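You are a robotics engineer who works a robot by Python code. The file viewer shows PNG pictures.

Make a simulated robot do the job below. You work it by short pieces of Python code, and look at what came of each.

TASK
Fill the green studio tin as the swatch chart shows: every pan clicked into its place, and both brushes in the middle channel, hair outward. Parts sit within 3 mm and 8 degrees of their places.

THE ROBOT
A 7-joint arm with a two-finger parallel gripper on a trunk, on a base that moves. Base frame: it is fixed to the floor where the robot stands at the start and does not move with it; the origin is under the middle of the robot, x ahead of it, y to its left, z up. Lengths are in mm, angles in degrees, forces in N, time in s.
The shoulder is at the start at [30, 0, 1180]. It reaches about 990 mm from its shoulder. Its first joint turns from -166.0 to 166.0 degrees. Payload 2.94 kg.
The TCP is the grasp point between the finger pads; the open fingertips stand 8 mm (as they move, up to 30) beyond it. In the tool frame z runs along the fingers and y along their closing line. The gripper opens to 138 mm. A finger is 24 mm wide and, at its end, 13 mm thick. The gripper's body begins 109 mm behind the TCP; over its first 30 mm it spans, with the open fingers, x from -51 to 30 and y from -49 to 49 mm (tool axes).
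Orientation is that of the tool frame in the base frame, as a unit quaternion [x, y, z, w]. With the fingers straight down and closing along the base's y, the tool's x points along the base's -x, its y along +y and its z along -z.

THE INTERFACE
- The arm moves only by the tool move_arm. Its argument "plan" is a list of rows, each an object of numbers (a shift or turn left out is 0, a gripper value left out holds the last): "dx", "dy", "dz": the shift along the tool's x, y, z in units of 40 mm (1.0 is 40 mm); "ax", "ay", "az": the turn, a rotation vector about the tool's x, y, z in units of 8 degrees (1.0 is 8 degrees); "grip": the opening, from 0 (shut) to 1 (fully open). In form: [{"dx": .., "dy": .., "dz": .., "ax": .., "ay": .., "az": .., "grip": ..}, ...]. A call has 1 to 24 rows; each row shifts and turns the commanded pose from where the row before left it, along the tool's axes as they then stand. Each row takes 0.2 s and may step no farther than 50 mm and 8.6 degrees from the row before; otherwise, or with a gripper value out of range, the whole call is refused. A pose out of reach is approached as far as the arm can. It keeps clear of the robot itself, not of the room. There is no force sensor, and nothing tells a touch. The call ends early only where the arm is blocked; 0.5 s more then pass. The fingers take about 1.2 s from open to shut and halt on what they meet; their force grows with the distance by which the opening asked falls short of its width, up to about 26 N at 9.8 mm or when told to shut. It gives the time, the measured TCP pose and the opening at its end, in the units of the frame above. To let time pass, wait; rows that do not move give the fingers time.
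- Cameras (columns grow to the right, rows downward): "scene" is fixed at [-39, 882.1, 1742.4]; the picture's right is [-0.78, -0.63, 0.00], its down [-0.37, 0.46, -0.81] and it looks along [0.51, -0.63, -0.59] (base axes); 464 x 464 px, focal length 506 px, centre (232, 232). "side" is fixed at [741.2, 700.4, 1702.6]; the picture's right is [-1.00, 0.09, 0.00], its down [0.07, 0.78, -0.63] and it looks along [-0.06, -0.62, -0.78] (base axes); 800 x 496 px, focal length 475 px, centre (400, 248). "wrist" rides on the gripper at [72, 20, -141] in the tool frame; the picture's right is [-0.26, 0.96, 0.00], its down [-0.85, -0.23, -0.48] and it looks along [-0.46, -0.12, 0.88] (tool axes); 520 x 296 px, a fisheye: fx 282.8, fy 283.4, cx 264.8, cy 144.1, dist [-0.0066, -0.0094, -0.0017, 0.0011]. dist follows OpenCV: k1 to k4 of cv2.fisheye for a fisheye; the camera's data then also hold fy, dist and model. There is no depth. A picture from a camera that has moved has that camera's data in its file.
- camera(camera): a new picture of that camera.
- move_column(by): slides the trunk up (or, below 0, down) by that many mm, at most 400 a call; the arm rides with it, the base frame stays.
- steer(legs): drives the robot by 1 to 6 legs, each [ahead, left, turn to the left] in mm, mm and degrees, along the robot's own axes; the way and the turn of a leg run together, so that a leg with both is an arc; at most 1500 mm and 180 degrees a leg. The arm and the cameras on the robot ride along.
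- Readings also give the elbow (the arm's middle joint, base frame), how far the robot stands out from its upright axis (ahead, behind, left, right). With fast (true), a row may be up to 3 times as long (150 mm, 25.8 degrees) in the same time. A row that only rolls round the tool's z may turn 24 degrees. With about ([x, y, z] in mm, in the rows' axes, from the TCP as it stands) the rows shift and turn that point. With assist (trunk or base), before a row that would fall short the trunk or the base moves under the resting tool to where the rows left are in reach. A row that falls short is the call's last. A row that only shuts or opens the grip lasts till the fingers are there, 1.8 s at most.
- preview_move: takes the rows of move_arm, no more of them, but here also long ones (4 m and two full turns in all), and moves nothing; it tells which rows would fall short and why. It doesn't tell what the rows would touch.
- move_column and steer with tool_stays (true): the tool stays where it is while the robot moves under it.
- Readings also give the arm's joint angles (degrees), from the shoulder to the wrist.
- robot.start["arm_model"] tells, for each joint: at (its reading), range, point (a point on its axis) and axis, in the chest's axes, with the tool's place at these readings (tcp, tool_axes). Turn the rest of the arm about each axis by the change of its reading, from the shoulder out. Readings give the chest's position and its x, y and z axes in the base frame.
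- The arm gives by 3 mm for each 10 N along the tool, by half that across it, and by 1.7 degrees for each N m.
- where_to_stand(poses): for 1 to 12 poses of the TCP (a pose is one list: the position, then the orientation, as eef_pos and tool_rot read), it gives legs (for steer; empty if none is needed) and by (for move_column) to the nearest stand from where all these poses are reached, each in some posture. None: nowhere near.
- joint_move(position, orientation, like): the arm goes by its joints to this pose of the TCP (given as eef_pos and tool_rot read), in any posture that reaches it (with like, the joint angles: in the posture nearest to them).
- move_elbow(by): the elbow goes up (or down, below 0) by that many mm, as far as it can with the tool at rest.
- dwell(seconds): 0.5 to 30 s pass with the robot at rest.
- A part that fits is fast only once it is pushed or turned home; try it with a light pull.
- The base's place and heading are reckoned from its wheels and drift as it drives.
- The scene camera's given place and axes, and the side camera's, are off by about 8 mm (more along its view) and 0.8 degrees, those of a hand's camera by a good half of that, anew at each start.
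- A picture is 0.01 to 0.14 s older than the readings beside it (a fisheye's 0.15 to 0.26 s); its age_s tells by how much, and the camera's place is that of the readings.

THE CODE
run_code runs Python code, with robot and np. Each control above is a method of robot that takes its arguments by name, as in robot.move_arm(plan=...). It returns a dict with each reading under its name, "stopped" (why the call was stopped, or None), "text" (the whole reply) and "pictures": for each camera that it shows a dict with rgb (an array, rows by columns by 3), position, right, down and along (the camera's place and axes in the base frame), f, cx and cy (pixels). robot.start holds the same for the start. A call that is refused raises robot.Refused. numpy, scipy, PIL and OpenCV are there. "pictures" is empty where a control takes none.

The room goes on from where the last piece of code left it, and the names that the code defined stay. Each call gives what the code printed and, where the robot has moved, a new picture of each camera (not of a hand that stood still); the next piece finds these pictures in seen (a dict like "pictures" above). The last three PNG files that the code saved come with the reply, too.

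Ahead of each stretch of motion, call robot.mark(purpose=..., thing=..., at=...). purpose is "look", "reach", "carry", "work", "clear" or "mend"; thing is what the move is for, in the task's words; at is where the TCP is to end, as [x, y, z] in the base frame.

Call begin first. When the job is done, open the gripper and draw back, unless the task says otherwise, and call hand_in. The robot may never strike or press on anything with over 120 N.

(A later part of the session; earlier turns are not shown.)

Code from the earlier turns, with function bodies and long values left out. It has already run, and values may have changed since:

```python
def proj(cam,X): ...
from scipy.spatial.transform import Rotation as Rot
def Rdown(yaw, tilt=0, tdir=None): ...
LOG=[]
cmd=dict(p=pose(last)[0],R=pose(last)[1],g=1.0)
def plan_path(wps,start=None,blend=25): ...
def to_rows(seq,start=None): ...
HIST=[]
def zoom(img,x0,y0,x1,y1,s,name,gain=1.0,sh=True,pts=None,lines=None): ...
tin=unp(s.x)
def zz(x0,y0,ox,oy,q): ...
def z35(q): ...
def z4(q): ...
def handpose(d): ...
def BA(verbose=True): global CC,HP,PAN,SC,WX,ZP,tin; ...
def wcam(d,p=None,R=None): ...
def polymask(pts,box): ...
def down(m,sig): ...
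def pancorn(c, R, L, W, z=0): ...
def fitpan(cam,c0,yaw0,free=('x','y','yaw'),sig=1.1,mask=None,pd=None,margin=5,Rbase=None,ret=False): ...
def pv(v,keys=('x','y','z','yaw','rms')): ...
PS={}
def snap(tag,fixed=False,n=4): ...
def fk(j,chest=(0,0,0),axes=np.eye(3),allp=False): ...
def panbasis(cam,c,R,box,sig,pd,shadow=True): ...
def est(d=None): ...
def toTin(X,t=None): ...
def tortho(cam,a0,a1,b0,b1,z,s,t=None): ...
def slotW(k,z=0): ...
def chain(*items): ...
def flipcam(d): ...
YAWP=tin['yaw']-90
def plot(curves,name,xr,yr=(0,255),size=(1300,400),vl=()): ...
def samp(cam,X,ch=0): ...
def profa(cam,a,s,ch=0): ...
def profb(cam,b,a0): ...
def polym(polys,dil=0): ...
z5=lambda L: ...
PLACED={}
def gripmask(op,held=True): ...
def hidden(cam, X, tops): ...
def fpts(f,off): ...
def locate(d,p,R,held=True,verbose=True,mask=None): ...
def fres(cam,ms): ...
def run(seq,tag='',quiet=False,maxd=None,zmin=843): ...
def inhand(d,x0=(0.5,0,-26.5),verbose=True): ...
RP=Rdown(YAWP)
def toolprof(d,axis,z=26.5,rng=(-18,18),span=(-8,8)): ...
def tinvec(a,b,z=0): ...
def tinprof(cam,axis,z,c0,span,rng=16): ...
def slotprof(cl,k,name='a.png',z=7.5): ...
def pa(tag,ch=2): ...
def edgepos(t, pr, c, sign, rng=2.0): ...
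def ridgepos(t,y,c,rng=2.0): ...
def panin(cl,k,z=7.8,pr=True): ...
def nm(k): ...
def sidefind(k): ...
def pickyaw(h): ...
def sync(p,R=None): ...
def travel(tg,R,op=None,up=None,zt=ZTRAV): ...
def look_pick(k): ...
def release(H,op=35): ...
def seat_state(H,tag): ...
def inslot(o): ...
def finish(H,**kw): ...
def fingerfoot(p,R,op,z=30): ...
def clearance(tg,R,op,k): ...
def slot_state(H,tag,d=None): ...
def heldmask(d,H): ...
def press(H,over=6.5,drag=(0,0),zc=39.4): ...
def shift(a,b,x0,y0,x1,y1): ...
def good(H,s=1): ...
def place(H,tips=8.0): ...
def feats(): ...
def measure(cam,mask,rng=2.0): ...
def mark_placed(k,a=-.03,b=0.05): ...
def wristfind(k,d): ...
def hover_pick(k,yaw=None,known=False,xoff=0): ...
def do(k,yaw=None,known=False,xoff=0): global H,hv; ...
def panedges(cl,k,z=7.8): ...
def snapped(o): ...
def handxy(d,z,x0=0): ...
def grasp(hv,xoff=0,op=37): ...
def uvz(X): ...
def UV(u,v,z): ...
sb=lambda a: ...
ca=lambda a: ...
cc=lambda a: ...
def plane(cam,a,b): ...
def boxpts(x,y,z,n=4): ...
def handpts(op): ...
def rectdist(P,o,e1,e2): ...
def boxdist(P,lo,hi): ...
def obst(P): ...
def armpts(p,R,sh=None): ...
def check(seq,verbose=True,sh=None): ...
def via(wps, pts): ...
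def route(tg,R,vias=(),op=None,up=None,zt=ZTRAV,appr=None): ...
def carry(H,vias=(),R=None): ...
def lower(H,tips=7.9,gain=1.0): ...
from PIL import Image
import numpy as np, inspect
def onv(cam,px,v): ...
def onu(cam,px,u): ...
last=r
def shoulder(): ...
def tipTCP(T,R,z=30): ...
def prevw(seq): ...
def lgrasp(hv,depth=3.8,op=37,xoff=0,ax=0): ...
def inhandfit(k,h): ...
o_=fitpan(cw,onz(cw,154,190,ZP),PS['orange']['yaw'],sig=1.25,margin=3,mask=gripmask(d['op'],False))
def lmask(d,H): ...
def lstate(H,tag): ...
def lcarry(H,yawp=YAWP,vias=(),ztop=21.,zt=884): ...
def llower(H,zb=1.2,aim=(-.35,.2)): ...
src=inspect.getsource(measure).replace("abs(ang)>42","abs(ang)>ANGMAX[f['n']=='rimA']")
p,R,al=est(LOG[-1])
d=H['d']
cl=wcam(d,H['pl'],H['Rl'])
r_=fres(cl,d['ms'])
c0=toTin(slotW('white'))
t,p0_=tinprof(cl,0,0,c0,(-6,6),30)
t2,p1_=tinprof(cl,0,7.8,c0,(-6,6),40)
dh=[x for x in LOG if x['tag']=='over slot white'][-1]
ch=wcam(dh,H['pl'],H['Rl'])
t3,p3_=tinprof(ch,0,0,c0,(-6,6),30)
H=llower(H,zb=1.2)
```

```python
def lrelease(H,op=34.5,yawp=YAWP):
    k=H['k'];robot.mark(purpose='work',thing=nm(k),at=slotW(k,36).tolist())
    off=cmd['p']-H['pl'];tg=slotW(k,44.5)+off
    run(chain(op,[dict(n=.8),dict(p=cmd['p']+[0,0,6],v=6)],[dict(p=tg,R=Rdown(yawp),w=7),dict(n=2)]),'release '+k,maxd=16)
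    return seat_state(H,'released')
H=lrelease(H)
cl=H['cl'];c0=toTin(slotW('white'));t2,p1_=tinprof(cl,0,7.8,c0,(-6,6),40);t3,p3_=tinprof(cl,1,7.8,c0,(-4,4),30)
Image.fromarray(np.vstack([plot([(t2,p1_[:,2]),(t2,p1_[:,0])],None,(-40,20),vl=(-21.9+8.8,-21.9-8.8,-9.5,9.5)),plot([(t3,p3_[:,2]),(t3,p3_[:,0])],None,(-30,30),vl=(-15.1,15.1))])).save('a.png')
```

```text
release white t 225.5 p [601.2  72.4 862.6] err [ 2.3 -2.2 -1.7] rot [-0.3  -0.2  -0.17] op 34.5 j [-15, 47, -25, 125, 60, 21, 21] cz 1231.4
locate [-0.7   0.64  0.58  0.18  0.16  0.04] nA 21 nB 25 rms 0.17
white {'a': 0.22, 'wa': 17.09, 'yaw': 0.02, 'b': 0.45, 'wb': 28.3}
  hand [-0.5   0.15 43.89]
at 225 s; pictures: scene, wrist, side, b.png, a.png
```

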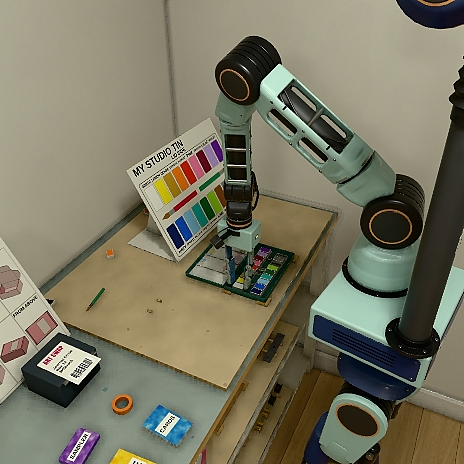

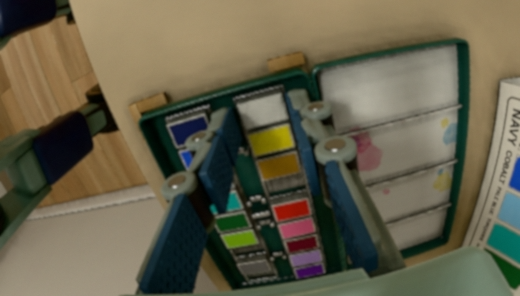

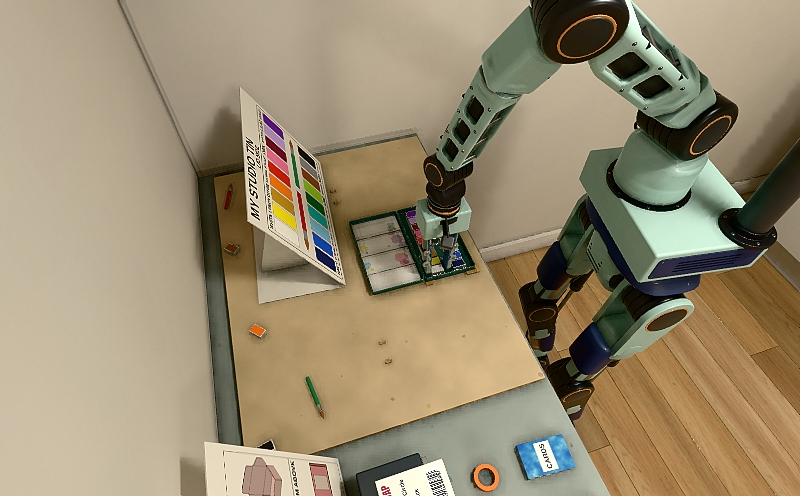

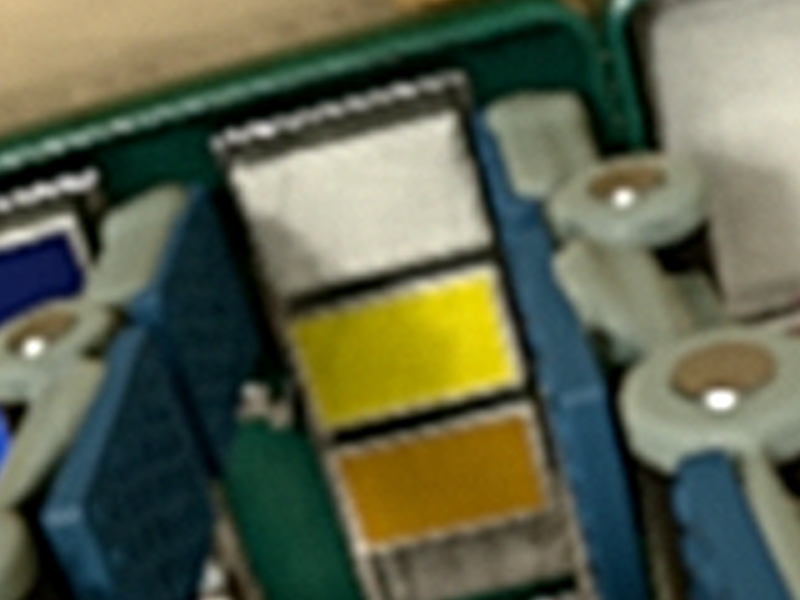

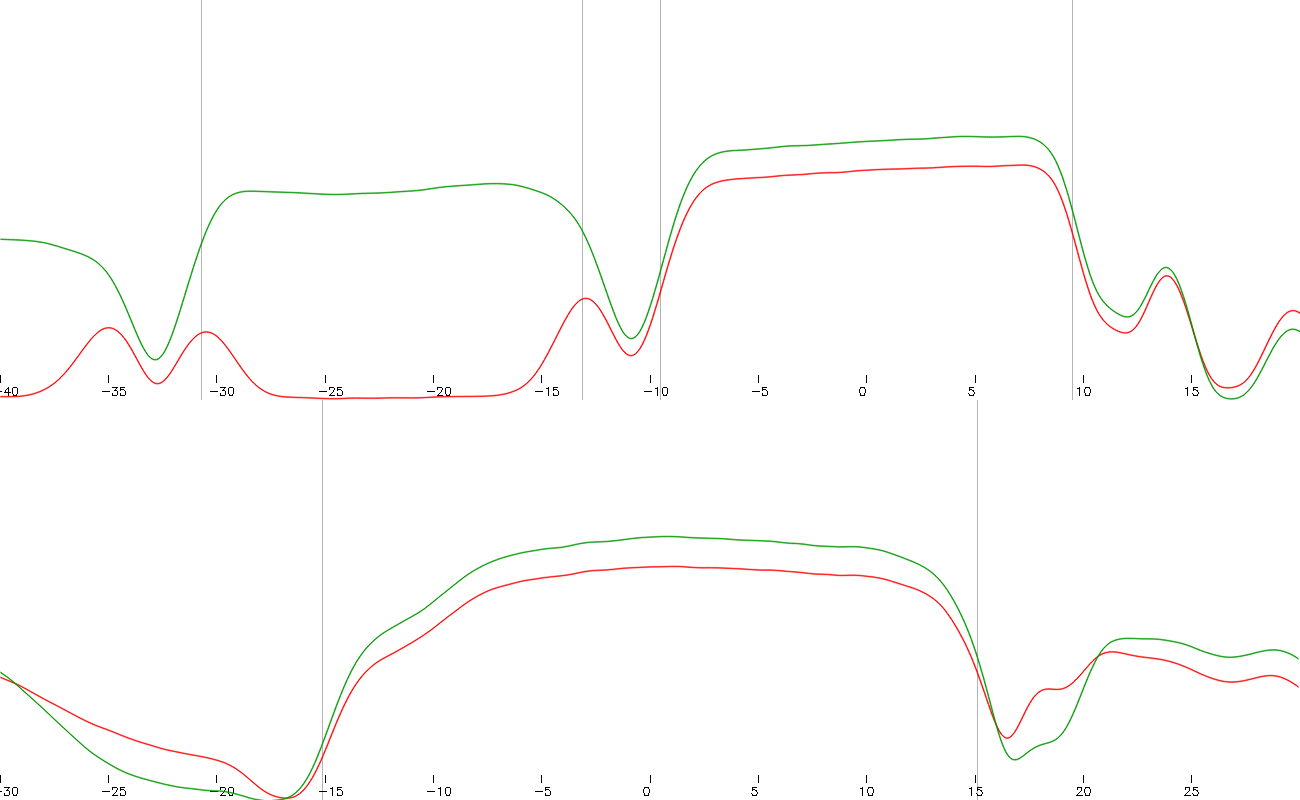

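```python
H=finish(H)
cl=H['cl'];t2,p1_=tinprof(cl,0,7.8,c0,(-6,6),40);t3,p3_=tinprof(cl,1,7.8,c0,(-4,4),30)
Image.fromarray(np.vstack([plot([(t2,p1_[:,2]),(t2,p1_[:,0])],None,(-40,20),vl=(-21.9+8.8,-21.9-8.8,-9.5,9.5)),plot([(t3,p3_[:,2]),(t3,p3_[:,0])],None,(-30,30),vl=(-15.1,15.1))])).save('a.png')
print(PLACED.keys())
```

```text
press white t 227.1 p [599.5  74.1 856. ] err [ 0.9 -1.   6. ] rot [-0.36 -0.45 -0.17] op 0.2 j [-14, 48, -24, 124, 61, 20, 20] cz 1231.7
  pressed to hand z 37.4 (seat 36.0)
lift white t 228.2 p [599.3  74.7 869.9] err [ 0.7 -0.4  0.4] rot [ 0.02 -0.16 -0.17] op 40.8 j [-16, 46, -26, 125, 59, 22, 22] cz 1232.4
locate [ 0.17  0.18 -0.03  0.38  0.15  0.01] nA 21 nB 26 rms 0.24
white {'a': 0.34, 'wa': 16.93, 'yaw': 0.61, 'b': 0.15, 'wb': 28.57}
  hand [-0.06 -0.05 50.55]
CHECK white
dict_keys(['lemon', 'blue', 'ochre', 'teal', 'green', 'red', 'lime', 'pink', 'navy', 'lilac', 'violet', 'grey', 'crimson', 'sky'])
at 228 s; pictures: scene, wrist, side, b.png, a.png
```

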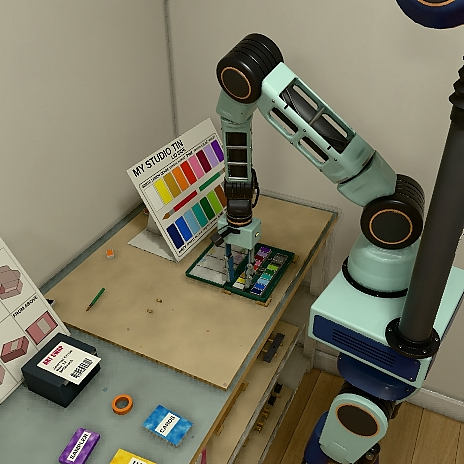

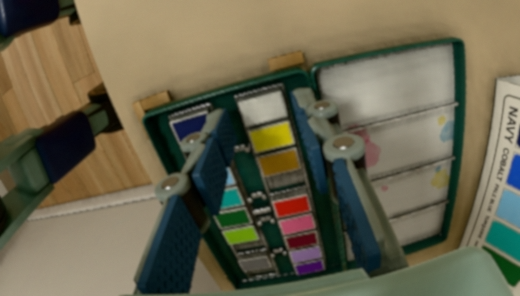

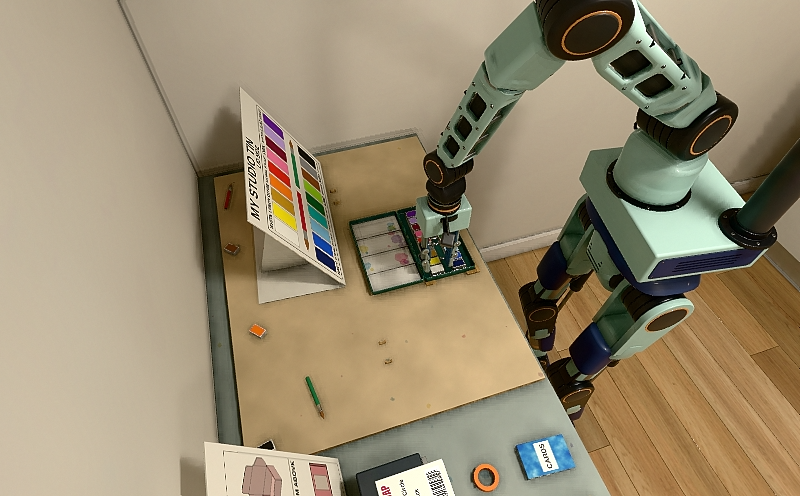

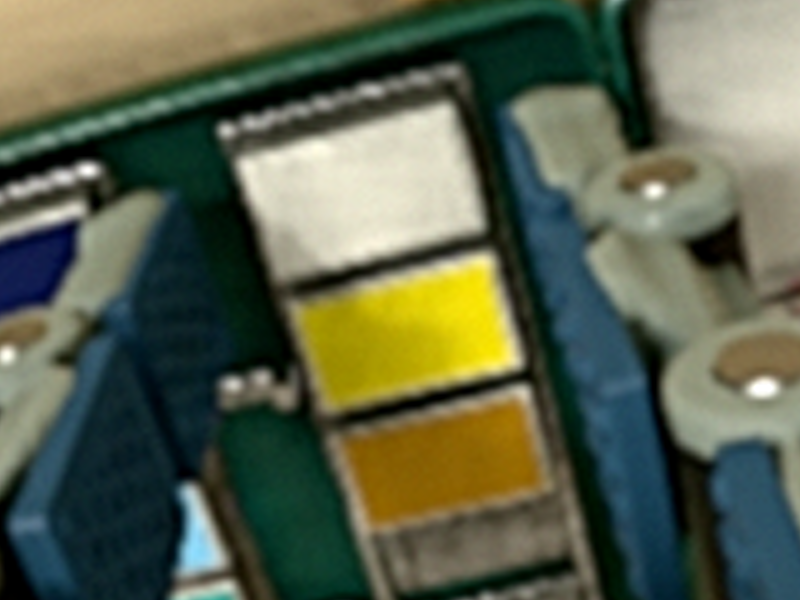

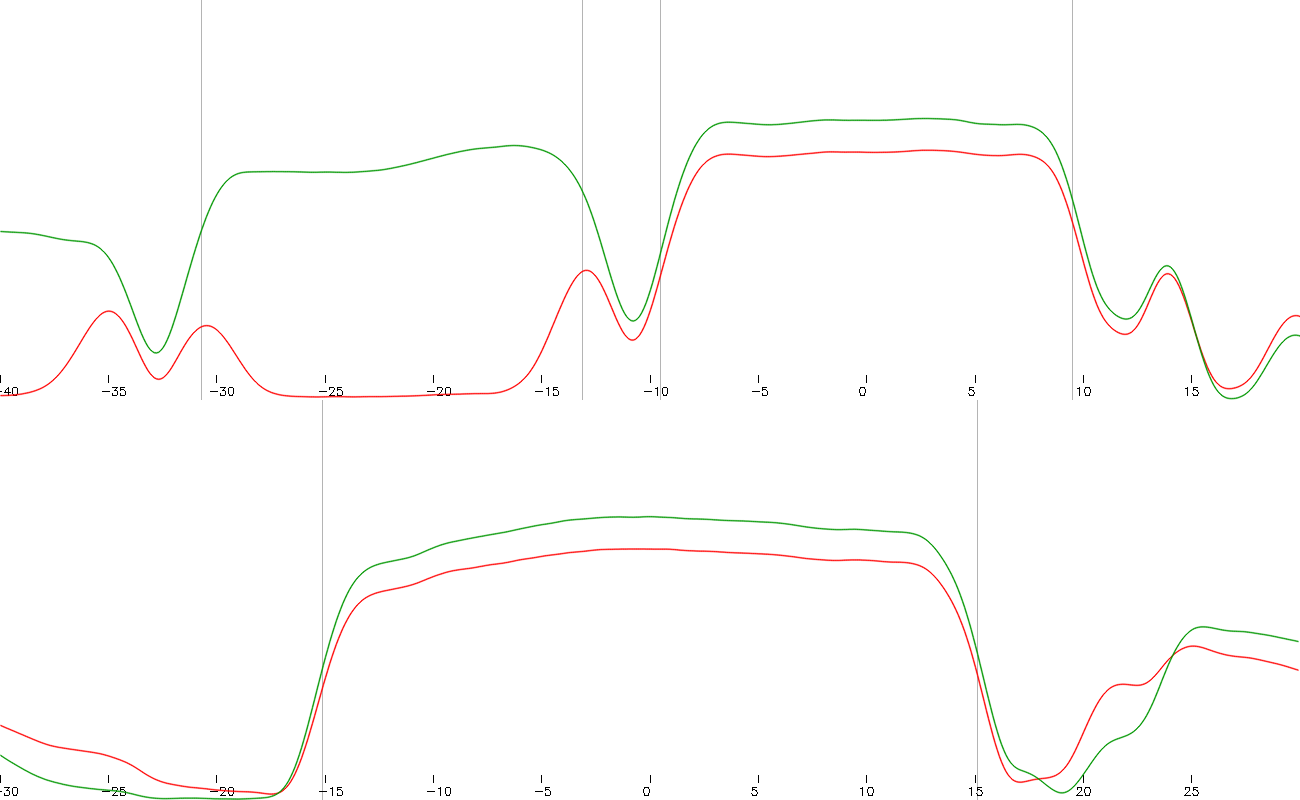

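```python
for h_ in HIST:
    if h_[0].startswith('press'):
        pf,_=fk(h_[6],h_[7]);print(h_[0],'eef z',round(h_[3][2]-tin['c'][2],1),'fk z',round(pf[2]-tin['c'][2],1),'over',round(h_[3][2]-h_[1][2],1),'cz',h_[7][2])
for d in LOG:
    if d['tag'].startswith('press ') and 'loc' in d: print(d['tag'],round(toTin(d['loc'][0])[2],1),sum(m[0]['ax']==0 for m in d['ms']),sum(m[0]['ax']==1 for m in d['ms']),end=' | ')
d=[x for x in LOG if x['tag']=='press white'][-1];zoom(d['cam']['rgb'],150,40,390,220,5,'a.png',1.3)
```

```text
press eef z 37.2 fk z 34.9 over 5.9 cz 1178.6
press 11 eef z 37.2 fk z 35.3 over 2.0 cz 1178.3
press 15 eef z 37.0 fk z 34.9 over 5.8 cz 1178.7
press 19 eef z 37.0 fk z 35.8 over 9.8 cz 1179.6
press 23 eef z 36.9 fk z 34.5 over 13.7 cz 1179.4
press blue eef z 35.7 fk z 35.6 over 4.3 cz 1179.7
press ochre eef z 40.7 fk z 39.1 over 9.9 cz 1180.5
press ochre eef z 36.4 fk z 36.2 over 5.9 cz 1180.0
press teal eef z 35.9 fk z 35.3 over 6.6 cz 1178.7
press green eef z 37.5 fk z 35.2 over 6.5 cz 1178.7
press red eef z 36.3 fk z 36.4 over 6.6 cz 1181.1
press lime eef z 35.8 fk z 36.6 over 4.9 cz 1180.8
press pink eef z 36.2 fk z 36.6 over 5.9 cz 1181.4
press navy eef z 37.4 fk z 36.8 over 6.0 cz 1180.1
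press navy eef z 36.5 fk z 36.4 over 5.6 cz 1180.1
press lilac eef z 36.7 fk z 35.3 over 5.7 cz 1178.9
press violet eef z 36.3 fk z 35.7 over 6.0 cz 1180.0
press grey eef z 35.5 fk z 35.9 over 4.2 cz 1179.7
press crimson eef z 36.8 fk z 36.7 over 5.9 cz 1180.5
press sky eef z 37.7 fk z 37.3 over 7.1 cz 1181.0
press white eef z 36.8 fk z 35.6 over 6.0 cz 1231.7
press lemon 36.1 8 7 | press 11 36.2 8 7 | press 15 35.9 8 7 | press 19 35.9 8 7 | press 23 35.8 8 7 | press blue 35.9 12 15 | press ochre 39.4 8 12 | press ochre 36.3 9 12 | press teal 36.2 14 22 | press green 36.4 14 20 | press red 36.4 9 18 | press lime 36.3 20 17 | press pink 36.9 18 15 | press navy 36.3 12 12 | press navy 36.5 12 12 | press lilac 36.7 19 15 | press violet 36.8 16 14 | press grey 36.4 19 16 | press crimson 36.9 20 16 | press sky 36.8 26 22 | press white 37.4 6 2 |
at 228 s; pictures: a.png
```

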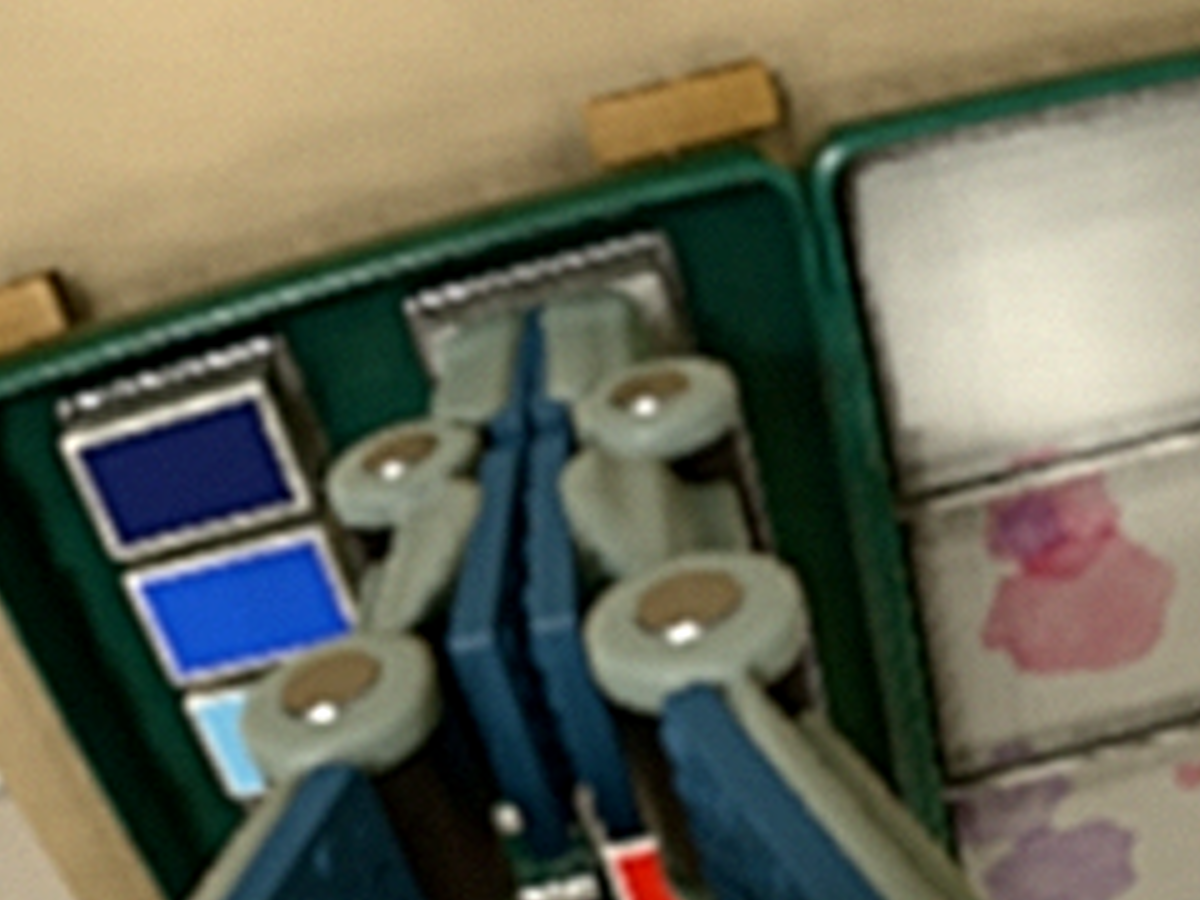

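```python
mark_placed('white');PS['orange']=o_
p,R,al=est();sync(p,R)
g=PS['orange'];cs=pancorn(np.array([g['x'],g['y'],ZP]),Rot.from_euler('z',g['yaw'],degrees=True),30.2,19)
cf=cs[np.argmax(cs[:,0])];dv=cf-[g['x'],g['y'],ZP];hd=np.degrees(np.arctan2(dv[1],dv[0]));dv/=np.linalg.norm(dv);print(cf,hd)
Rh=Rdown(hd,24.5,hd);hook=lambda E,R=Rh:np.array(E)-R.apply([12,0,29])
tg=hook(cf+dv*3+[0,0,8])
w=route(tg,Rh,op=12,zt=884,appr=np.array([-22,3,16.]));w[2].pop('op');w[3]['op']=12
seq=chain(w,[dict(n=2)]);c_,D=check(seq,sh=shoulder())
seq2=seq+plan_path([dict(p=hook(cf+dv*3+[0,0,-5]),v=8),dict(p=hook(cf-dv*125+[0,6,-5]),v=30)],start=dict(p=seq[-1][0],R=seq[-1][1],g=seq[-1][2]));check(seq2,sh=shoulder())
prevw(seq2)
```

```text
[1010.67638543  195.46514651  821.76553315] -1.8536639587971933
clearances {'backwall': 52, 'rightwall': 460, 'poster': 225, 'box': 266, 'chart': 10} wrist reach 697
clearances {'backwall': 52, 'rightwall': 460, 'poster': 219, 'box': 242, 'chart': 10} wrist reach 698
21 rows: every row is in reach
at 228 s; pictures: scene, wrist, side
```

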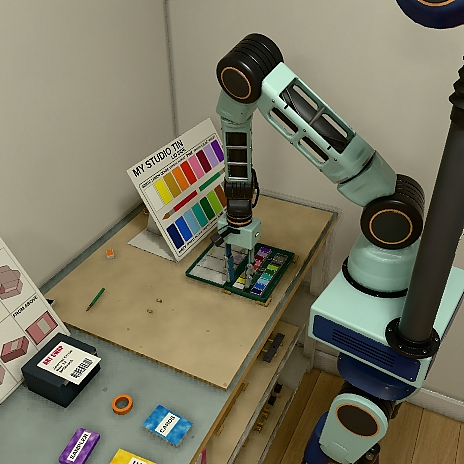

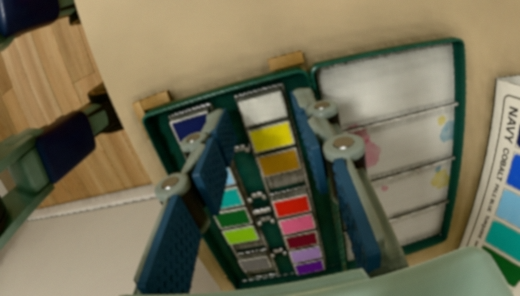

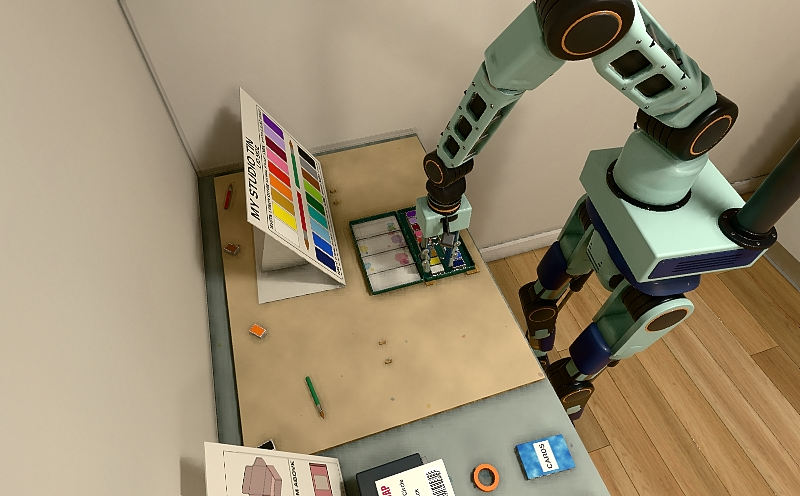

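```python
w=route(tg,Rh,vias=[UV(860,15,886)],op=12,zt=884,appr=np.array([-24,3,16.]));w[2].pop('op');w[3]['op']=12
seq=chain(w,[dict(n=2)]);c_,D=check(seq,sh=shoulder());assert c_>22
r=robot.preview_move(plan=to_rows(seq));assert 'fall short' not in r['text'],r['text']
robot.mark(purpose='reach',thing='orange pan',at=hook(cf+dv*3+[0,0,-5]).tolist())
run(seq,'behind orange',maxd=500)
d=snap('behind orange',n=6);p,R,al=est(d);cw=wcam(d,p,R)
print('lower edge rel. corner',(p+R.apply([12,0,29])-cf).round(1),uvz(last['elbow']).round())
zoom(d['cam']['rgb'],170,20,370,170,6,'a.png',1.3,lines=[proj(cw,np.vstack([cs,cs[:1]]))])
```

```text
clearances {'backwall': 52, 'rightwall': 464, 'poster': 220, 'box': 232, 'chart': 35} wrist reach 697
behind orange t 231.3 p [1012.2  197.5  859.7] err [-0.4  2.1 -1.4] rot [-0.08  0.26  0.08] op 12.1 j [-12, 85, -27, 35, 29, 40, 2] cz 1232.4
lower edge rel. corner [2.5 2.4 6.7] [ 600.   63. 1235.]
at 231 s; pictures: scene, wrist, side, a.png
```

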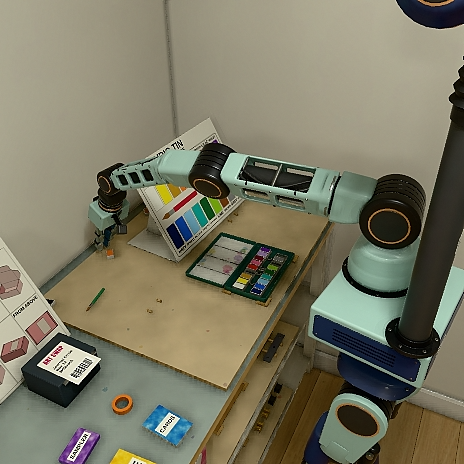

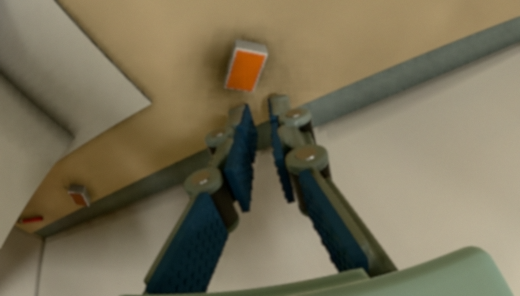

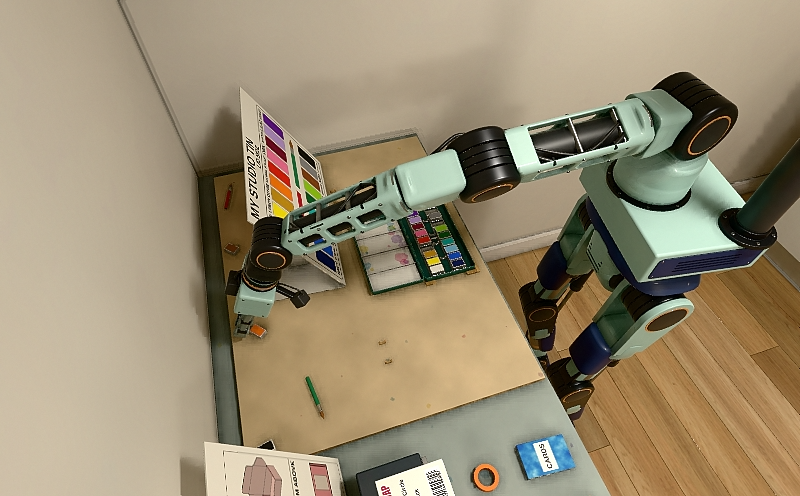

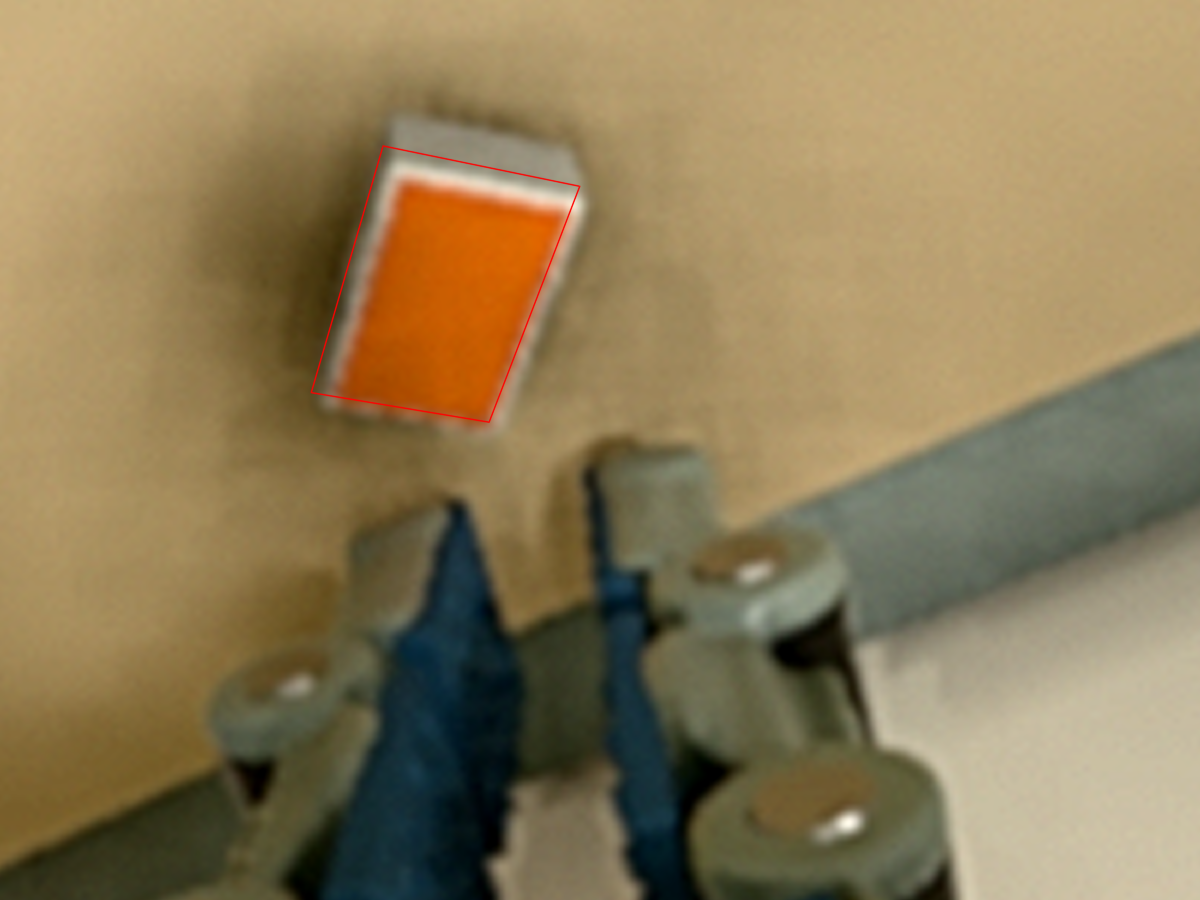

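```python
sync(p,cmd['R'])
robot.mark(purpose='work',thing='orange pan',at=hook(cf-dv*120+[0,8,-5]).tolist())
seq=chain([dict(p=hook(cf+dv*4+[0,.5,-5]),v=7)],[dict(p=hook(cf-dv*10+[0,.5,-5]),v=8),dict(p=hook(cf-dv*100+[0,6,-5]),v=22),dict(p=hook(cf-dv*120+[0,8,-5]),v=12),dict(n=2)])
c_,D=check(seq,sh=shoulder());assert c_>22
run(seq,'draw orange',maxd=130,zmin=845)
d=snap('drawn orange',n=6);p,R,al=est(d);cw=wcam(d,p,R)
E=p+R.apply([12,0,29]);g0=E-dv*14;g0[2]=ZP
h=fitpan(cw,g0,PS['orange']['yaw'],sig=1.25,margin=4,mask=gripmask(d['op'],False));print(pv(h),uvz([h['x'],h['y'],0]).round())
cs=pancorn(np.array([h['x'],h['y'],ZP]),Rot.from_euler('z',h['yaw'],degrees=True),30.2,19)
zoom(d['cam']['rgb'],170,20,370,170,6,'a.png',1.3,lines=[proj(cw,np.vstack([cs,cs[:1]]))])
```

```text
clearances {'backwall': 51, 'rightwall': 495, 'poster': 218, 'box': 241, 'chart': 38} wrist reach 700
draw orange t 234.0 p [889.  204.6 847.3] err [-0.6 -2.8 -0.8] rot [-0.08  0.13  0.08] op 12.1 j [-18, 65, -16, 82, 32, 13, -10] cz 1232.4
{'x': 877.42, 'y': 209.46, 'z': 821.77, 'yaw': -50.39, 'rms': 3.74} [902.  19.   0.]
at 234 s; pictures: scene, wrist, side, a.png
```

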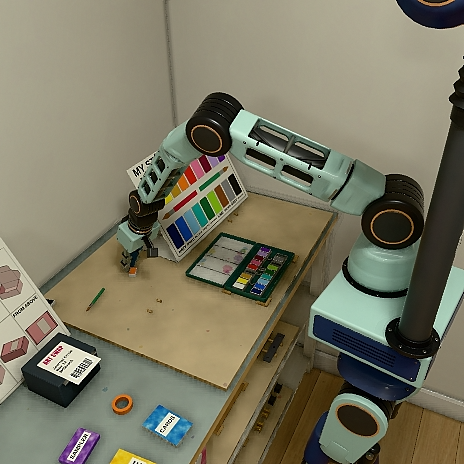

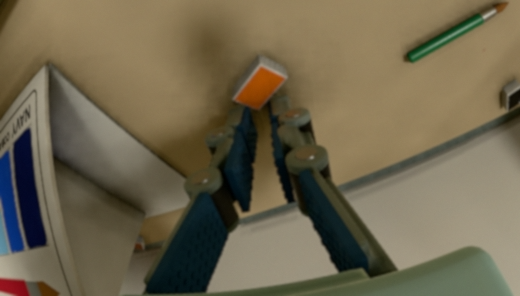

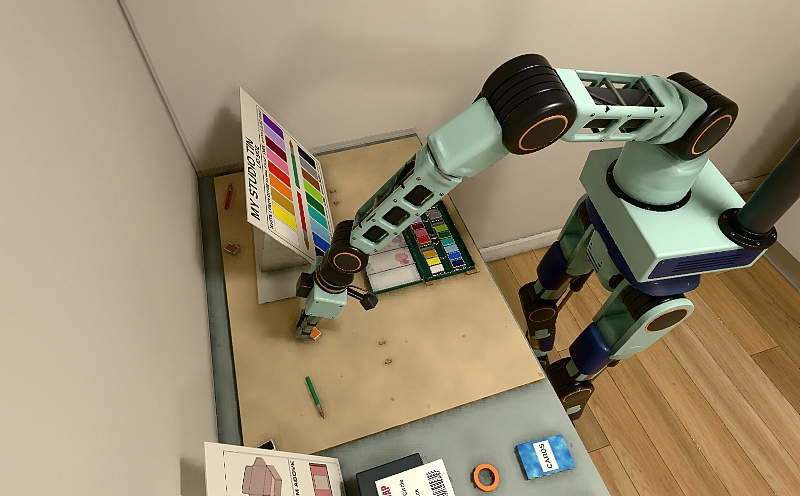

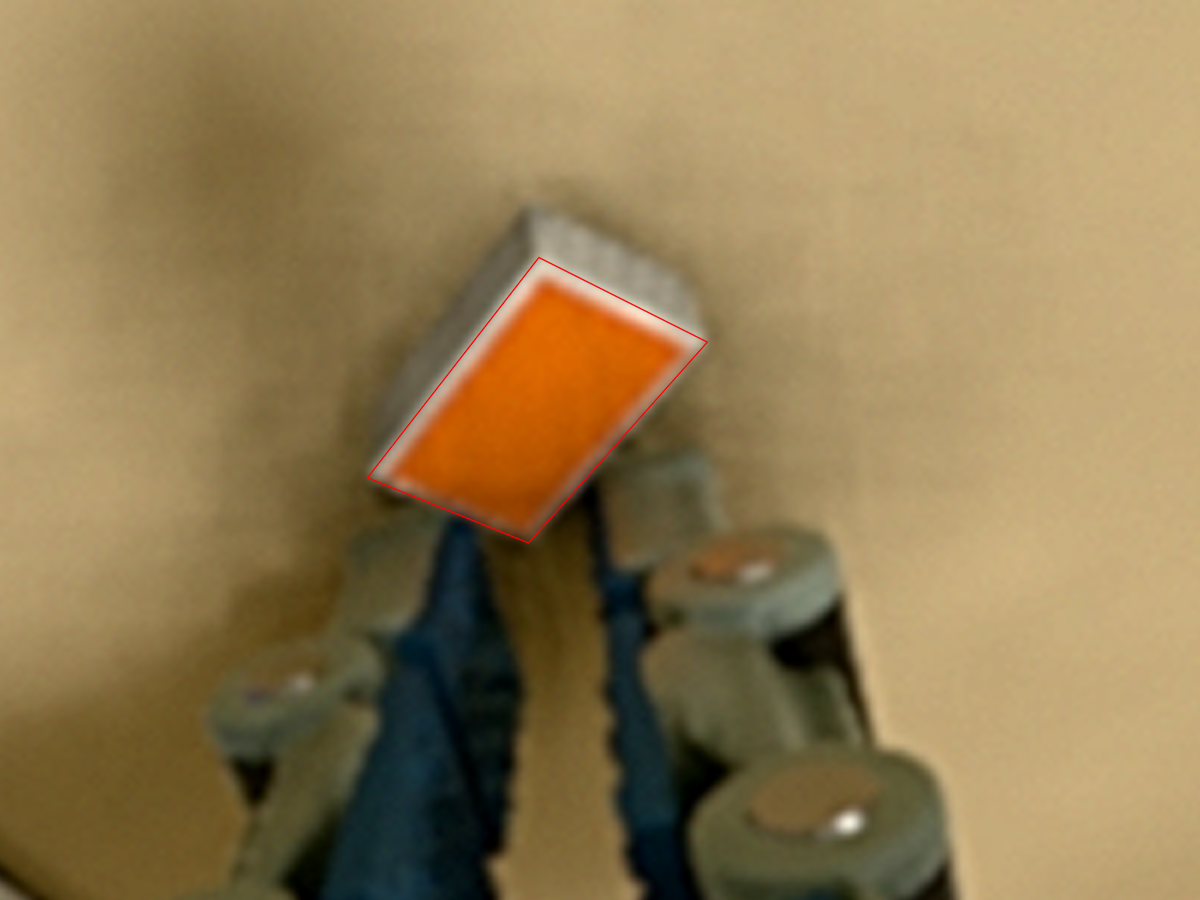

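```python
PS['orange']=h;sync(p,R)
y_=h['yaw']+90;Rg=Rdown(y_);tg=np.array([h['x'],h['y'],ZP+40])
seq=chain([dict(p=p+[3,0,17],v=14)],[dict(p=tg+[0,0,4],R=Rg,op=41),dict(p=tg,n=1),dict(n=2)])
c_,D=check(seq,sh=shoulder());assert c_>18
print('lowest tip',[round(min((q+Q.apply([sx,sy*(g_*69+13),30]))[2] for sx in(-12,12) for sy in(-1,1))-ZP,1) for q,Q,g_ in seq])
r=robot.preview_move(plan=to_rows(seq));assert 'fall short' not in r['text'],r['text']
robot.mark(purpose='reach',thing='orange pan',at=[h['x'],h['y'],ZP+26.5])
run(seq,'hover orange',maxd=60)
hv=look_pick('orange')
```

```text
clearances {'backwall': 141, 'rightwall': 527, 'poster': 195, 'box': 245, 'chart': 49} wrist reach 672
lowest tip [np.float64(2.5), np.float64(11.0), np.float64(10.6), np.float64(10.5), np.float64(10.8), np.float64(11.4), np.float64(12.5), np.float64(13.0), np.float64(10.8), np.float64(10.0), np.float64(10.0)]
hover orange t 236.3 p [878.3 209.4 861.9] err [ 0.9 -0.1  0.1] rot [-0.04  0.11 -0.1 ] op 40.7 j [-11, 74, -13, 50, 15, 57, -36] cz 1232.7
wrist orange {'x': 875.62, 'y': 210.4, 'z': 821.77, 'yaw': -50.53, 'rms': 6.15} zfree 822.9 vs side [-1.8  0.9 -0.1] off [0.4 0.5 0.6]
at 236 s; pictures: scene, wrist, side, a.png
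```

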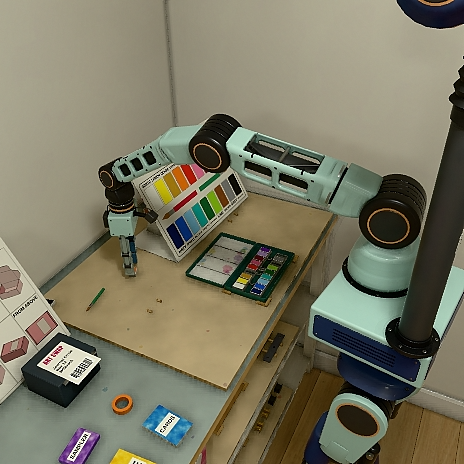

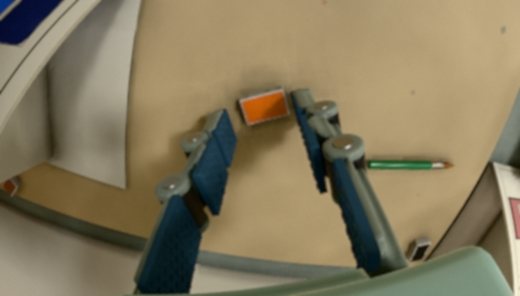

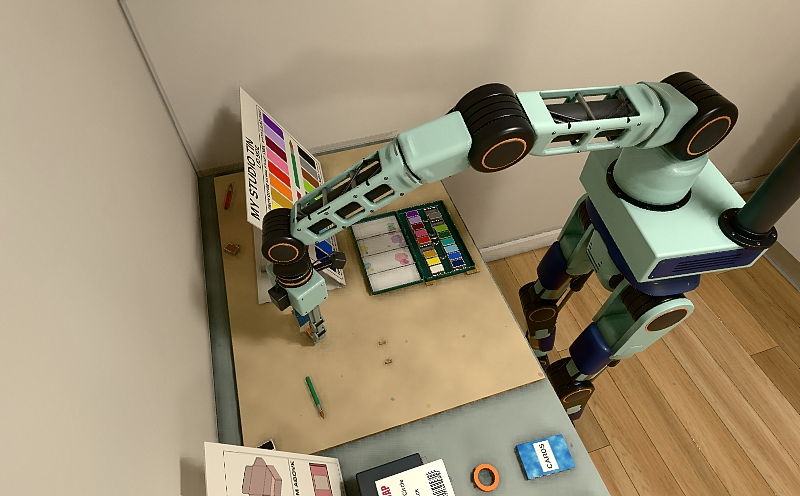

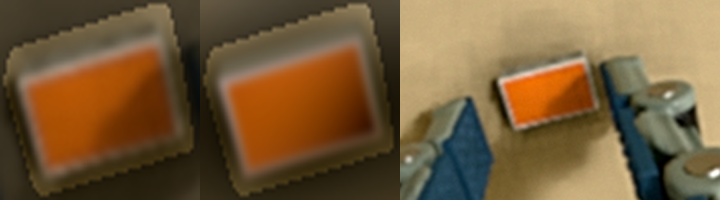

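```python
ANGMAX=[42,42]
def carry(H,vias=(),zh=46.5):
    k=H['k'];sync(H['p'],H['R']);tg=slotW(k,zh)-RP.apply([H['x0'],-.4,0])
    seq=chain(route(tg,RP,vias,up=18),[dict(n=2)]);c_,D=check(seq,sh=shoulder());assert c_>15
    r=robot.preview_move(plan=to_rows(seq[:24]));assert 'fall short' not in r['text'],r['text']
    robot.mark(purpose='carry',thing=nm(k),at=slotW(k,38).tolist())
    run(seq,'over slot '+k,maxd=800)
    H['yawfix']=0.;slot_state(H,'over slot');H['xfix']=H['x'];zoom(H['d']['cam']['rgb'],190,70,350,190,5,'b.png',1.3);return H
H=grasp(hv);H=carry(H,vias=[UV(780,-10,884)])
```

```text
grasp orange t 237.7 p [875.7 210.5 847. ] err [ 0.5  0.6 -0.7] rot [0.11 0.04 0.04] op 29.9 j [-11, 76, -13, 50, 15, 56, -36] cz 1232.7
  grip depth 4.3 opening 29.9
clearances {'backwall': 152, 'rightwall': 393, 'poster': 200, 'box': 259, 'chart': 47} wrist reach 661
over slot orange t 241.9 p [612.5  10.2 867.7] err [-1.6 -0.9  2. ] rot [-0.25  0.05 -0.01] op 29.9 j [-8, 48, -28, 121, 56, 25, 17] cz 1232.5
locate [-0.09 -0.54 -0.13  0.06  0.19 -0.05] nA 34 nB 23 rms 0.18
  inhand x 0.10 w 15.60/8.85 yaw 0.00 | bottom offset a -0.40 b -1.66 z 12.04 yaw -0.05 tips 17.7
at 242 s; pictures: scene, wrist, side, b.png
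```

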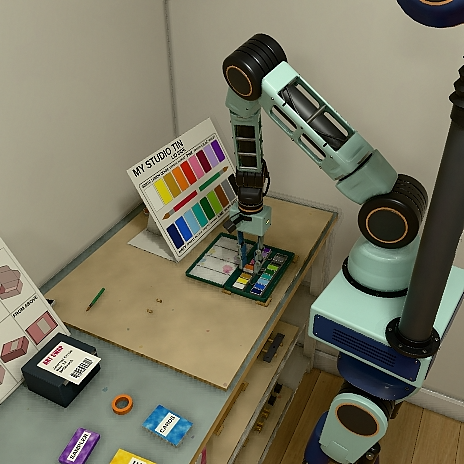

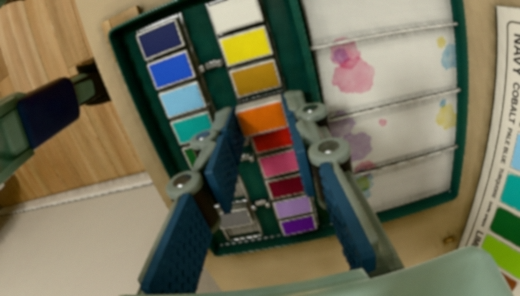

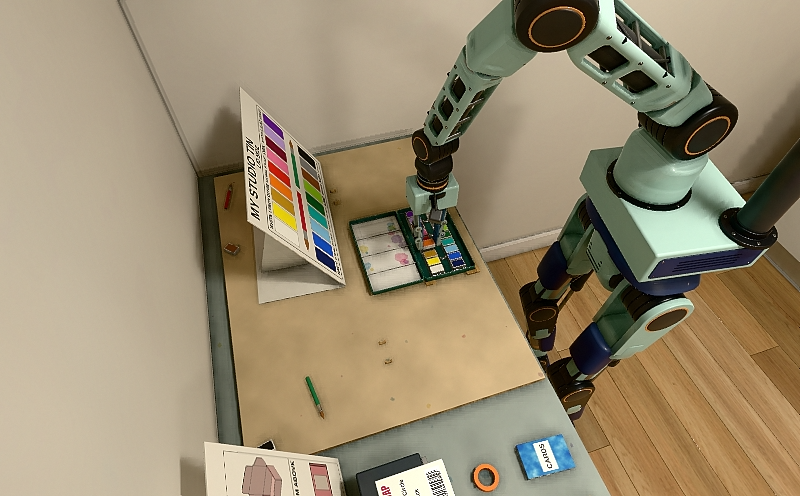

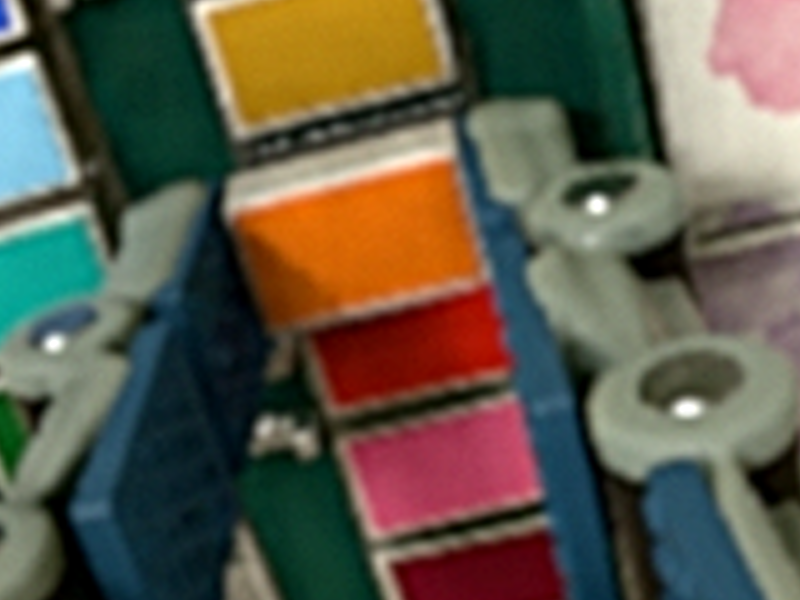

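```python
H=place(H,tips=7.7)
```

```text
lower orange t 242.7 p [615.3   9.6 857.1] err [-0.2 -1.6  1.4] rot [-0.27  0.22 -0.17] op 29.9 j [-7, 50, -27, 120, 57, 24, 16] cz 1232.6
locate [-0.29 -0.14  0.46  0.02  0.15  0.03] nA 32 nB 24 rms 0.16
  inhand x 0.02 w 15.63/8.92 yaw -0.20 | bottom offset a -0.55 b 0.40 z 3.34 yaw -0.01 tips 9.0
release orange t 244.3 p [615.7   9.9 863.6] err [ 0.2 -1.3  1.9] rot [-0.27  0.22 -0.01] op 34.4 j [-8, 49, -28, 120, 56, 25, 17] cz 1232.5
locate [-0.4   0.32 -1.26  0.05  0.24  0.04] nA 32 nB 28 rms 0.17
orange {'a': -0.86, 'wa': 17.83, 'yaw': -2.42, 'b': 0.34, 'wb': 28.4}
  hand [-0.46  1.51 43.1 ]
Traceback (most recent call last):
  File "code107", line 2, in <module>
    H=place(H,tips=7.7)
  File "code57", line 24, in place
    assert inslot(o1),'not in slot'
           ~~~~~~^^^^
AssertionError: not in slot
at 244 s; pictures: scene, wrist, side, b.png
```

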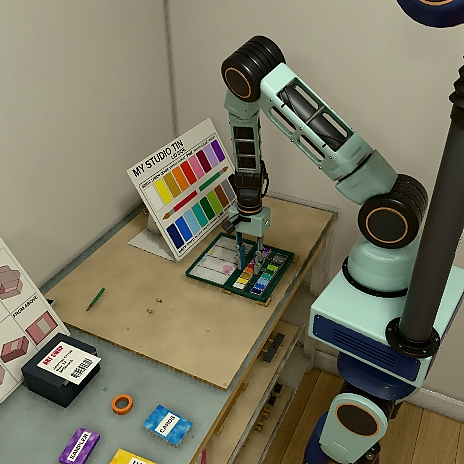

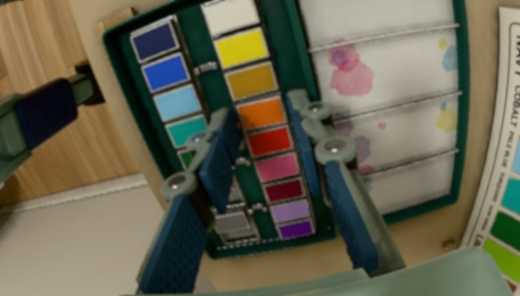

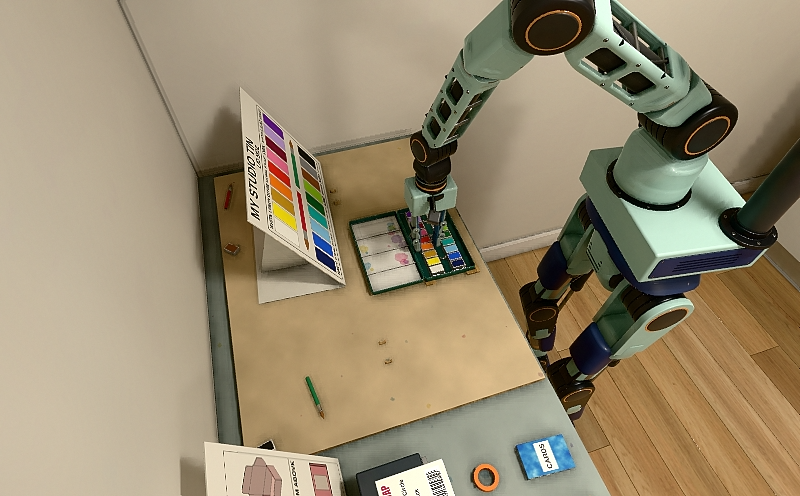

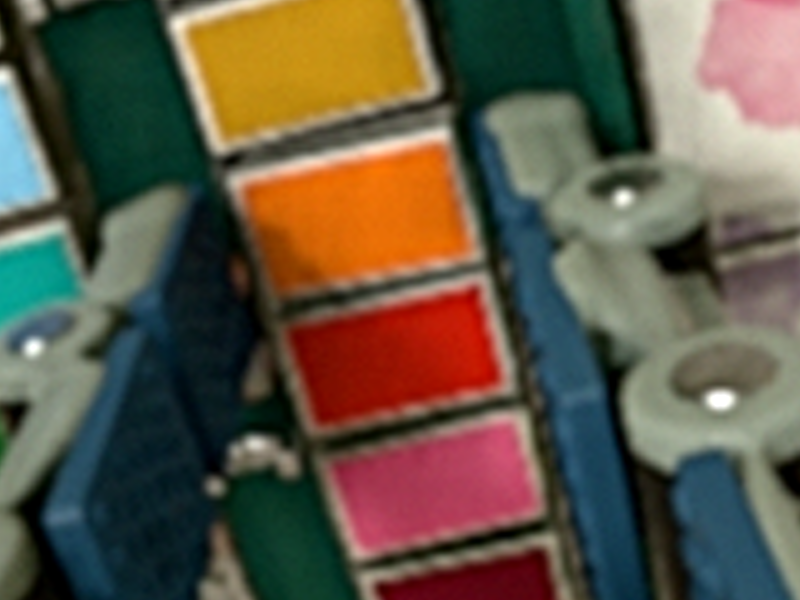

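```python
H=finish(H,drag=(0,-4),zc=39.0)
```

```text
press orange t 246.5 p [613.6   9.7 859.1] err [ 0.8 -1.4 11. ] rot [-0.11 -0.5  -0.17] op 0.0 j [-6, 50, -26, 120, 58, 23, 15] cz 1232.8
  pressed to hand z 38.8 (seat 36.0)
lift orange t 247.5 p [613.   10.6 868.7] err [ 0.2 -0.5  1.1] rot [ 0.07  0.09 -0.01] op 40.6 j [-8, 49, -29, 121, 57, 26, 16] cz 1232.8
locate [ 0.48 -0.79 -0.78  0.07  0.11  0.02] nA 33 nB 27 rms 0.17
orange {'a': -0.88, 'wa': 17.79, 'yaw': -2.13, 'b': 0.28, 'wb': 28.27}
  hand [-0.93 -0.65 48.76]
CHECK orange
at 247 s; pictures: scene, wrist, side, b.png
```

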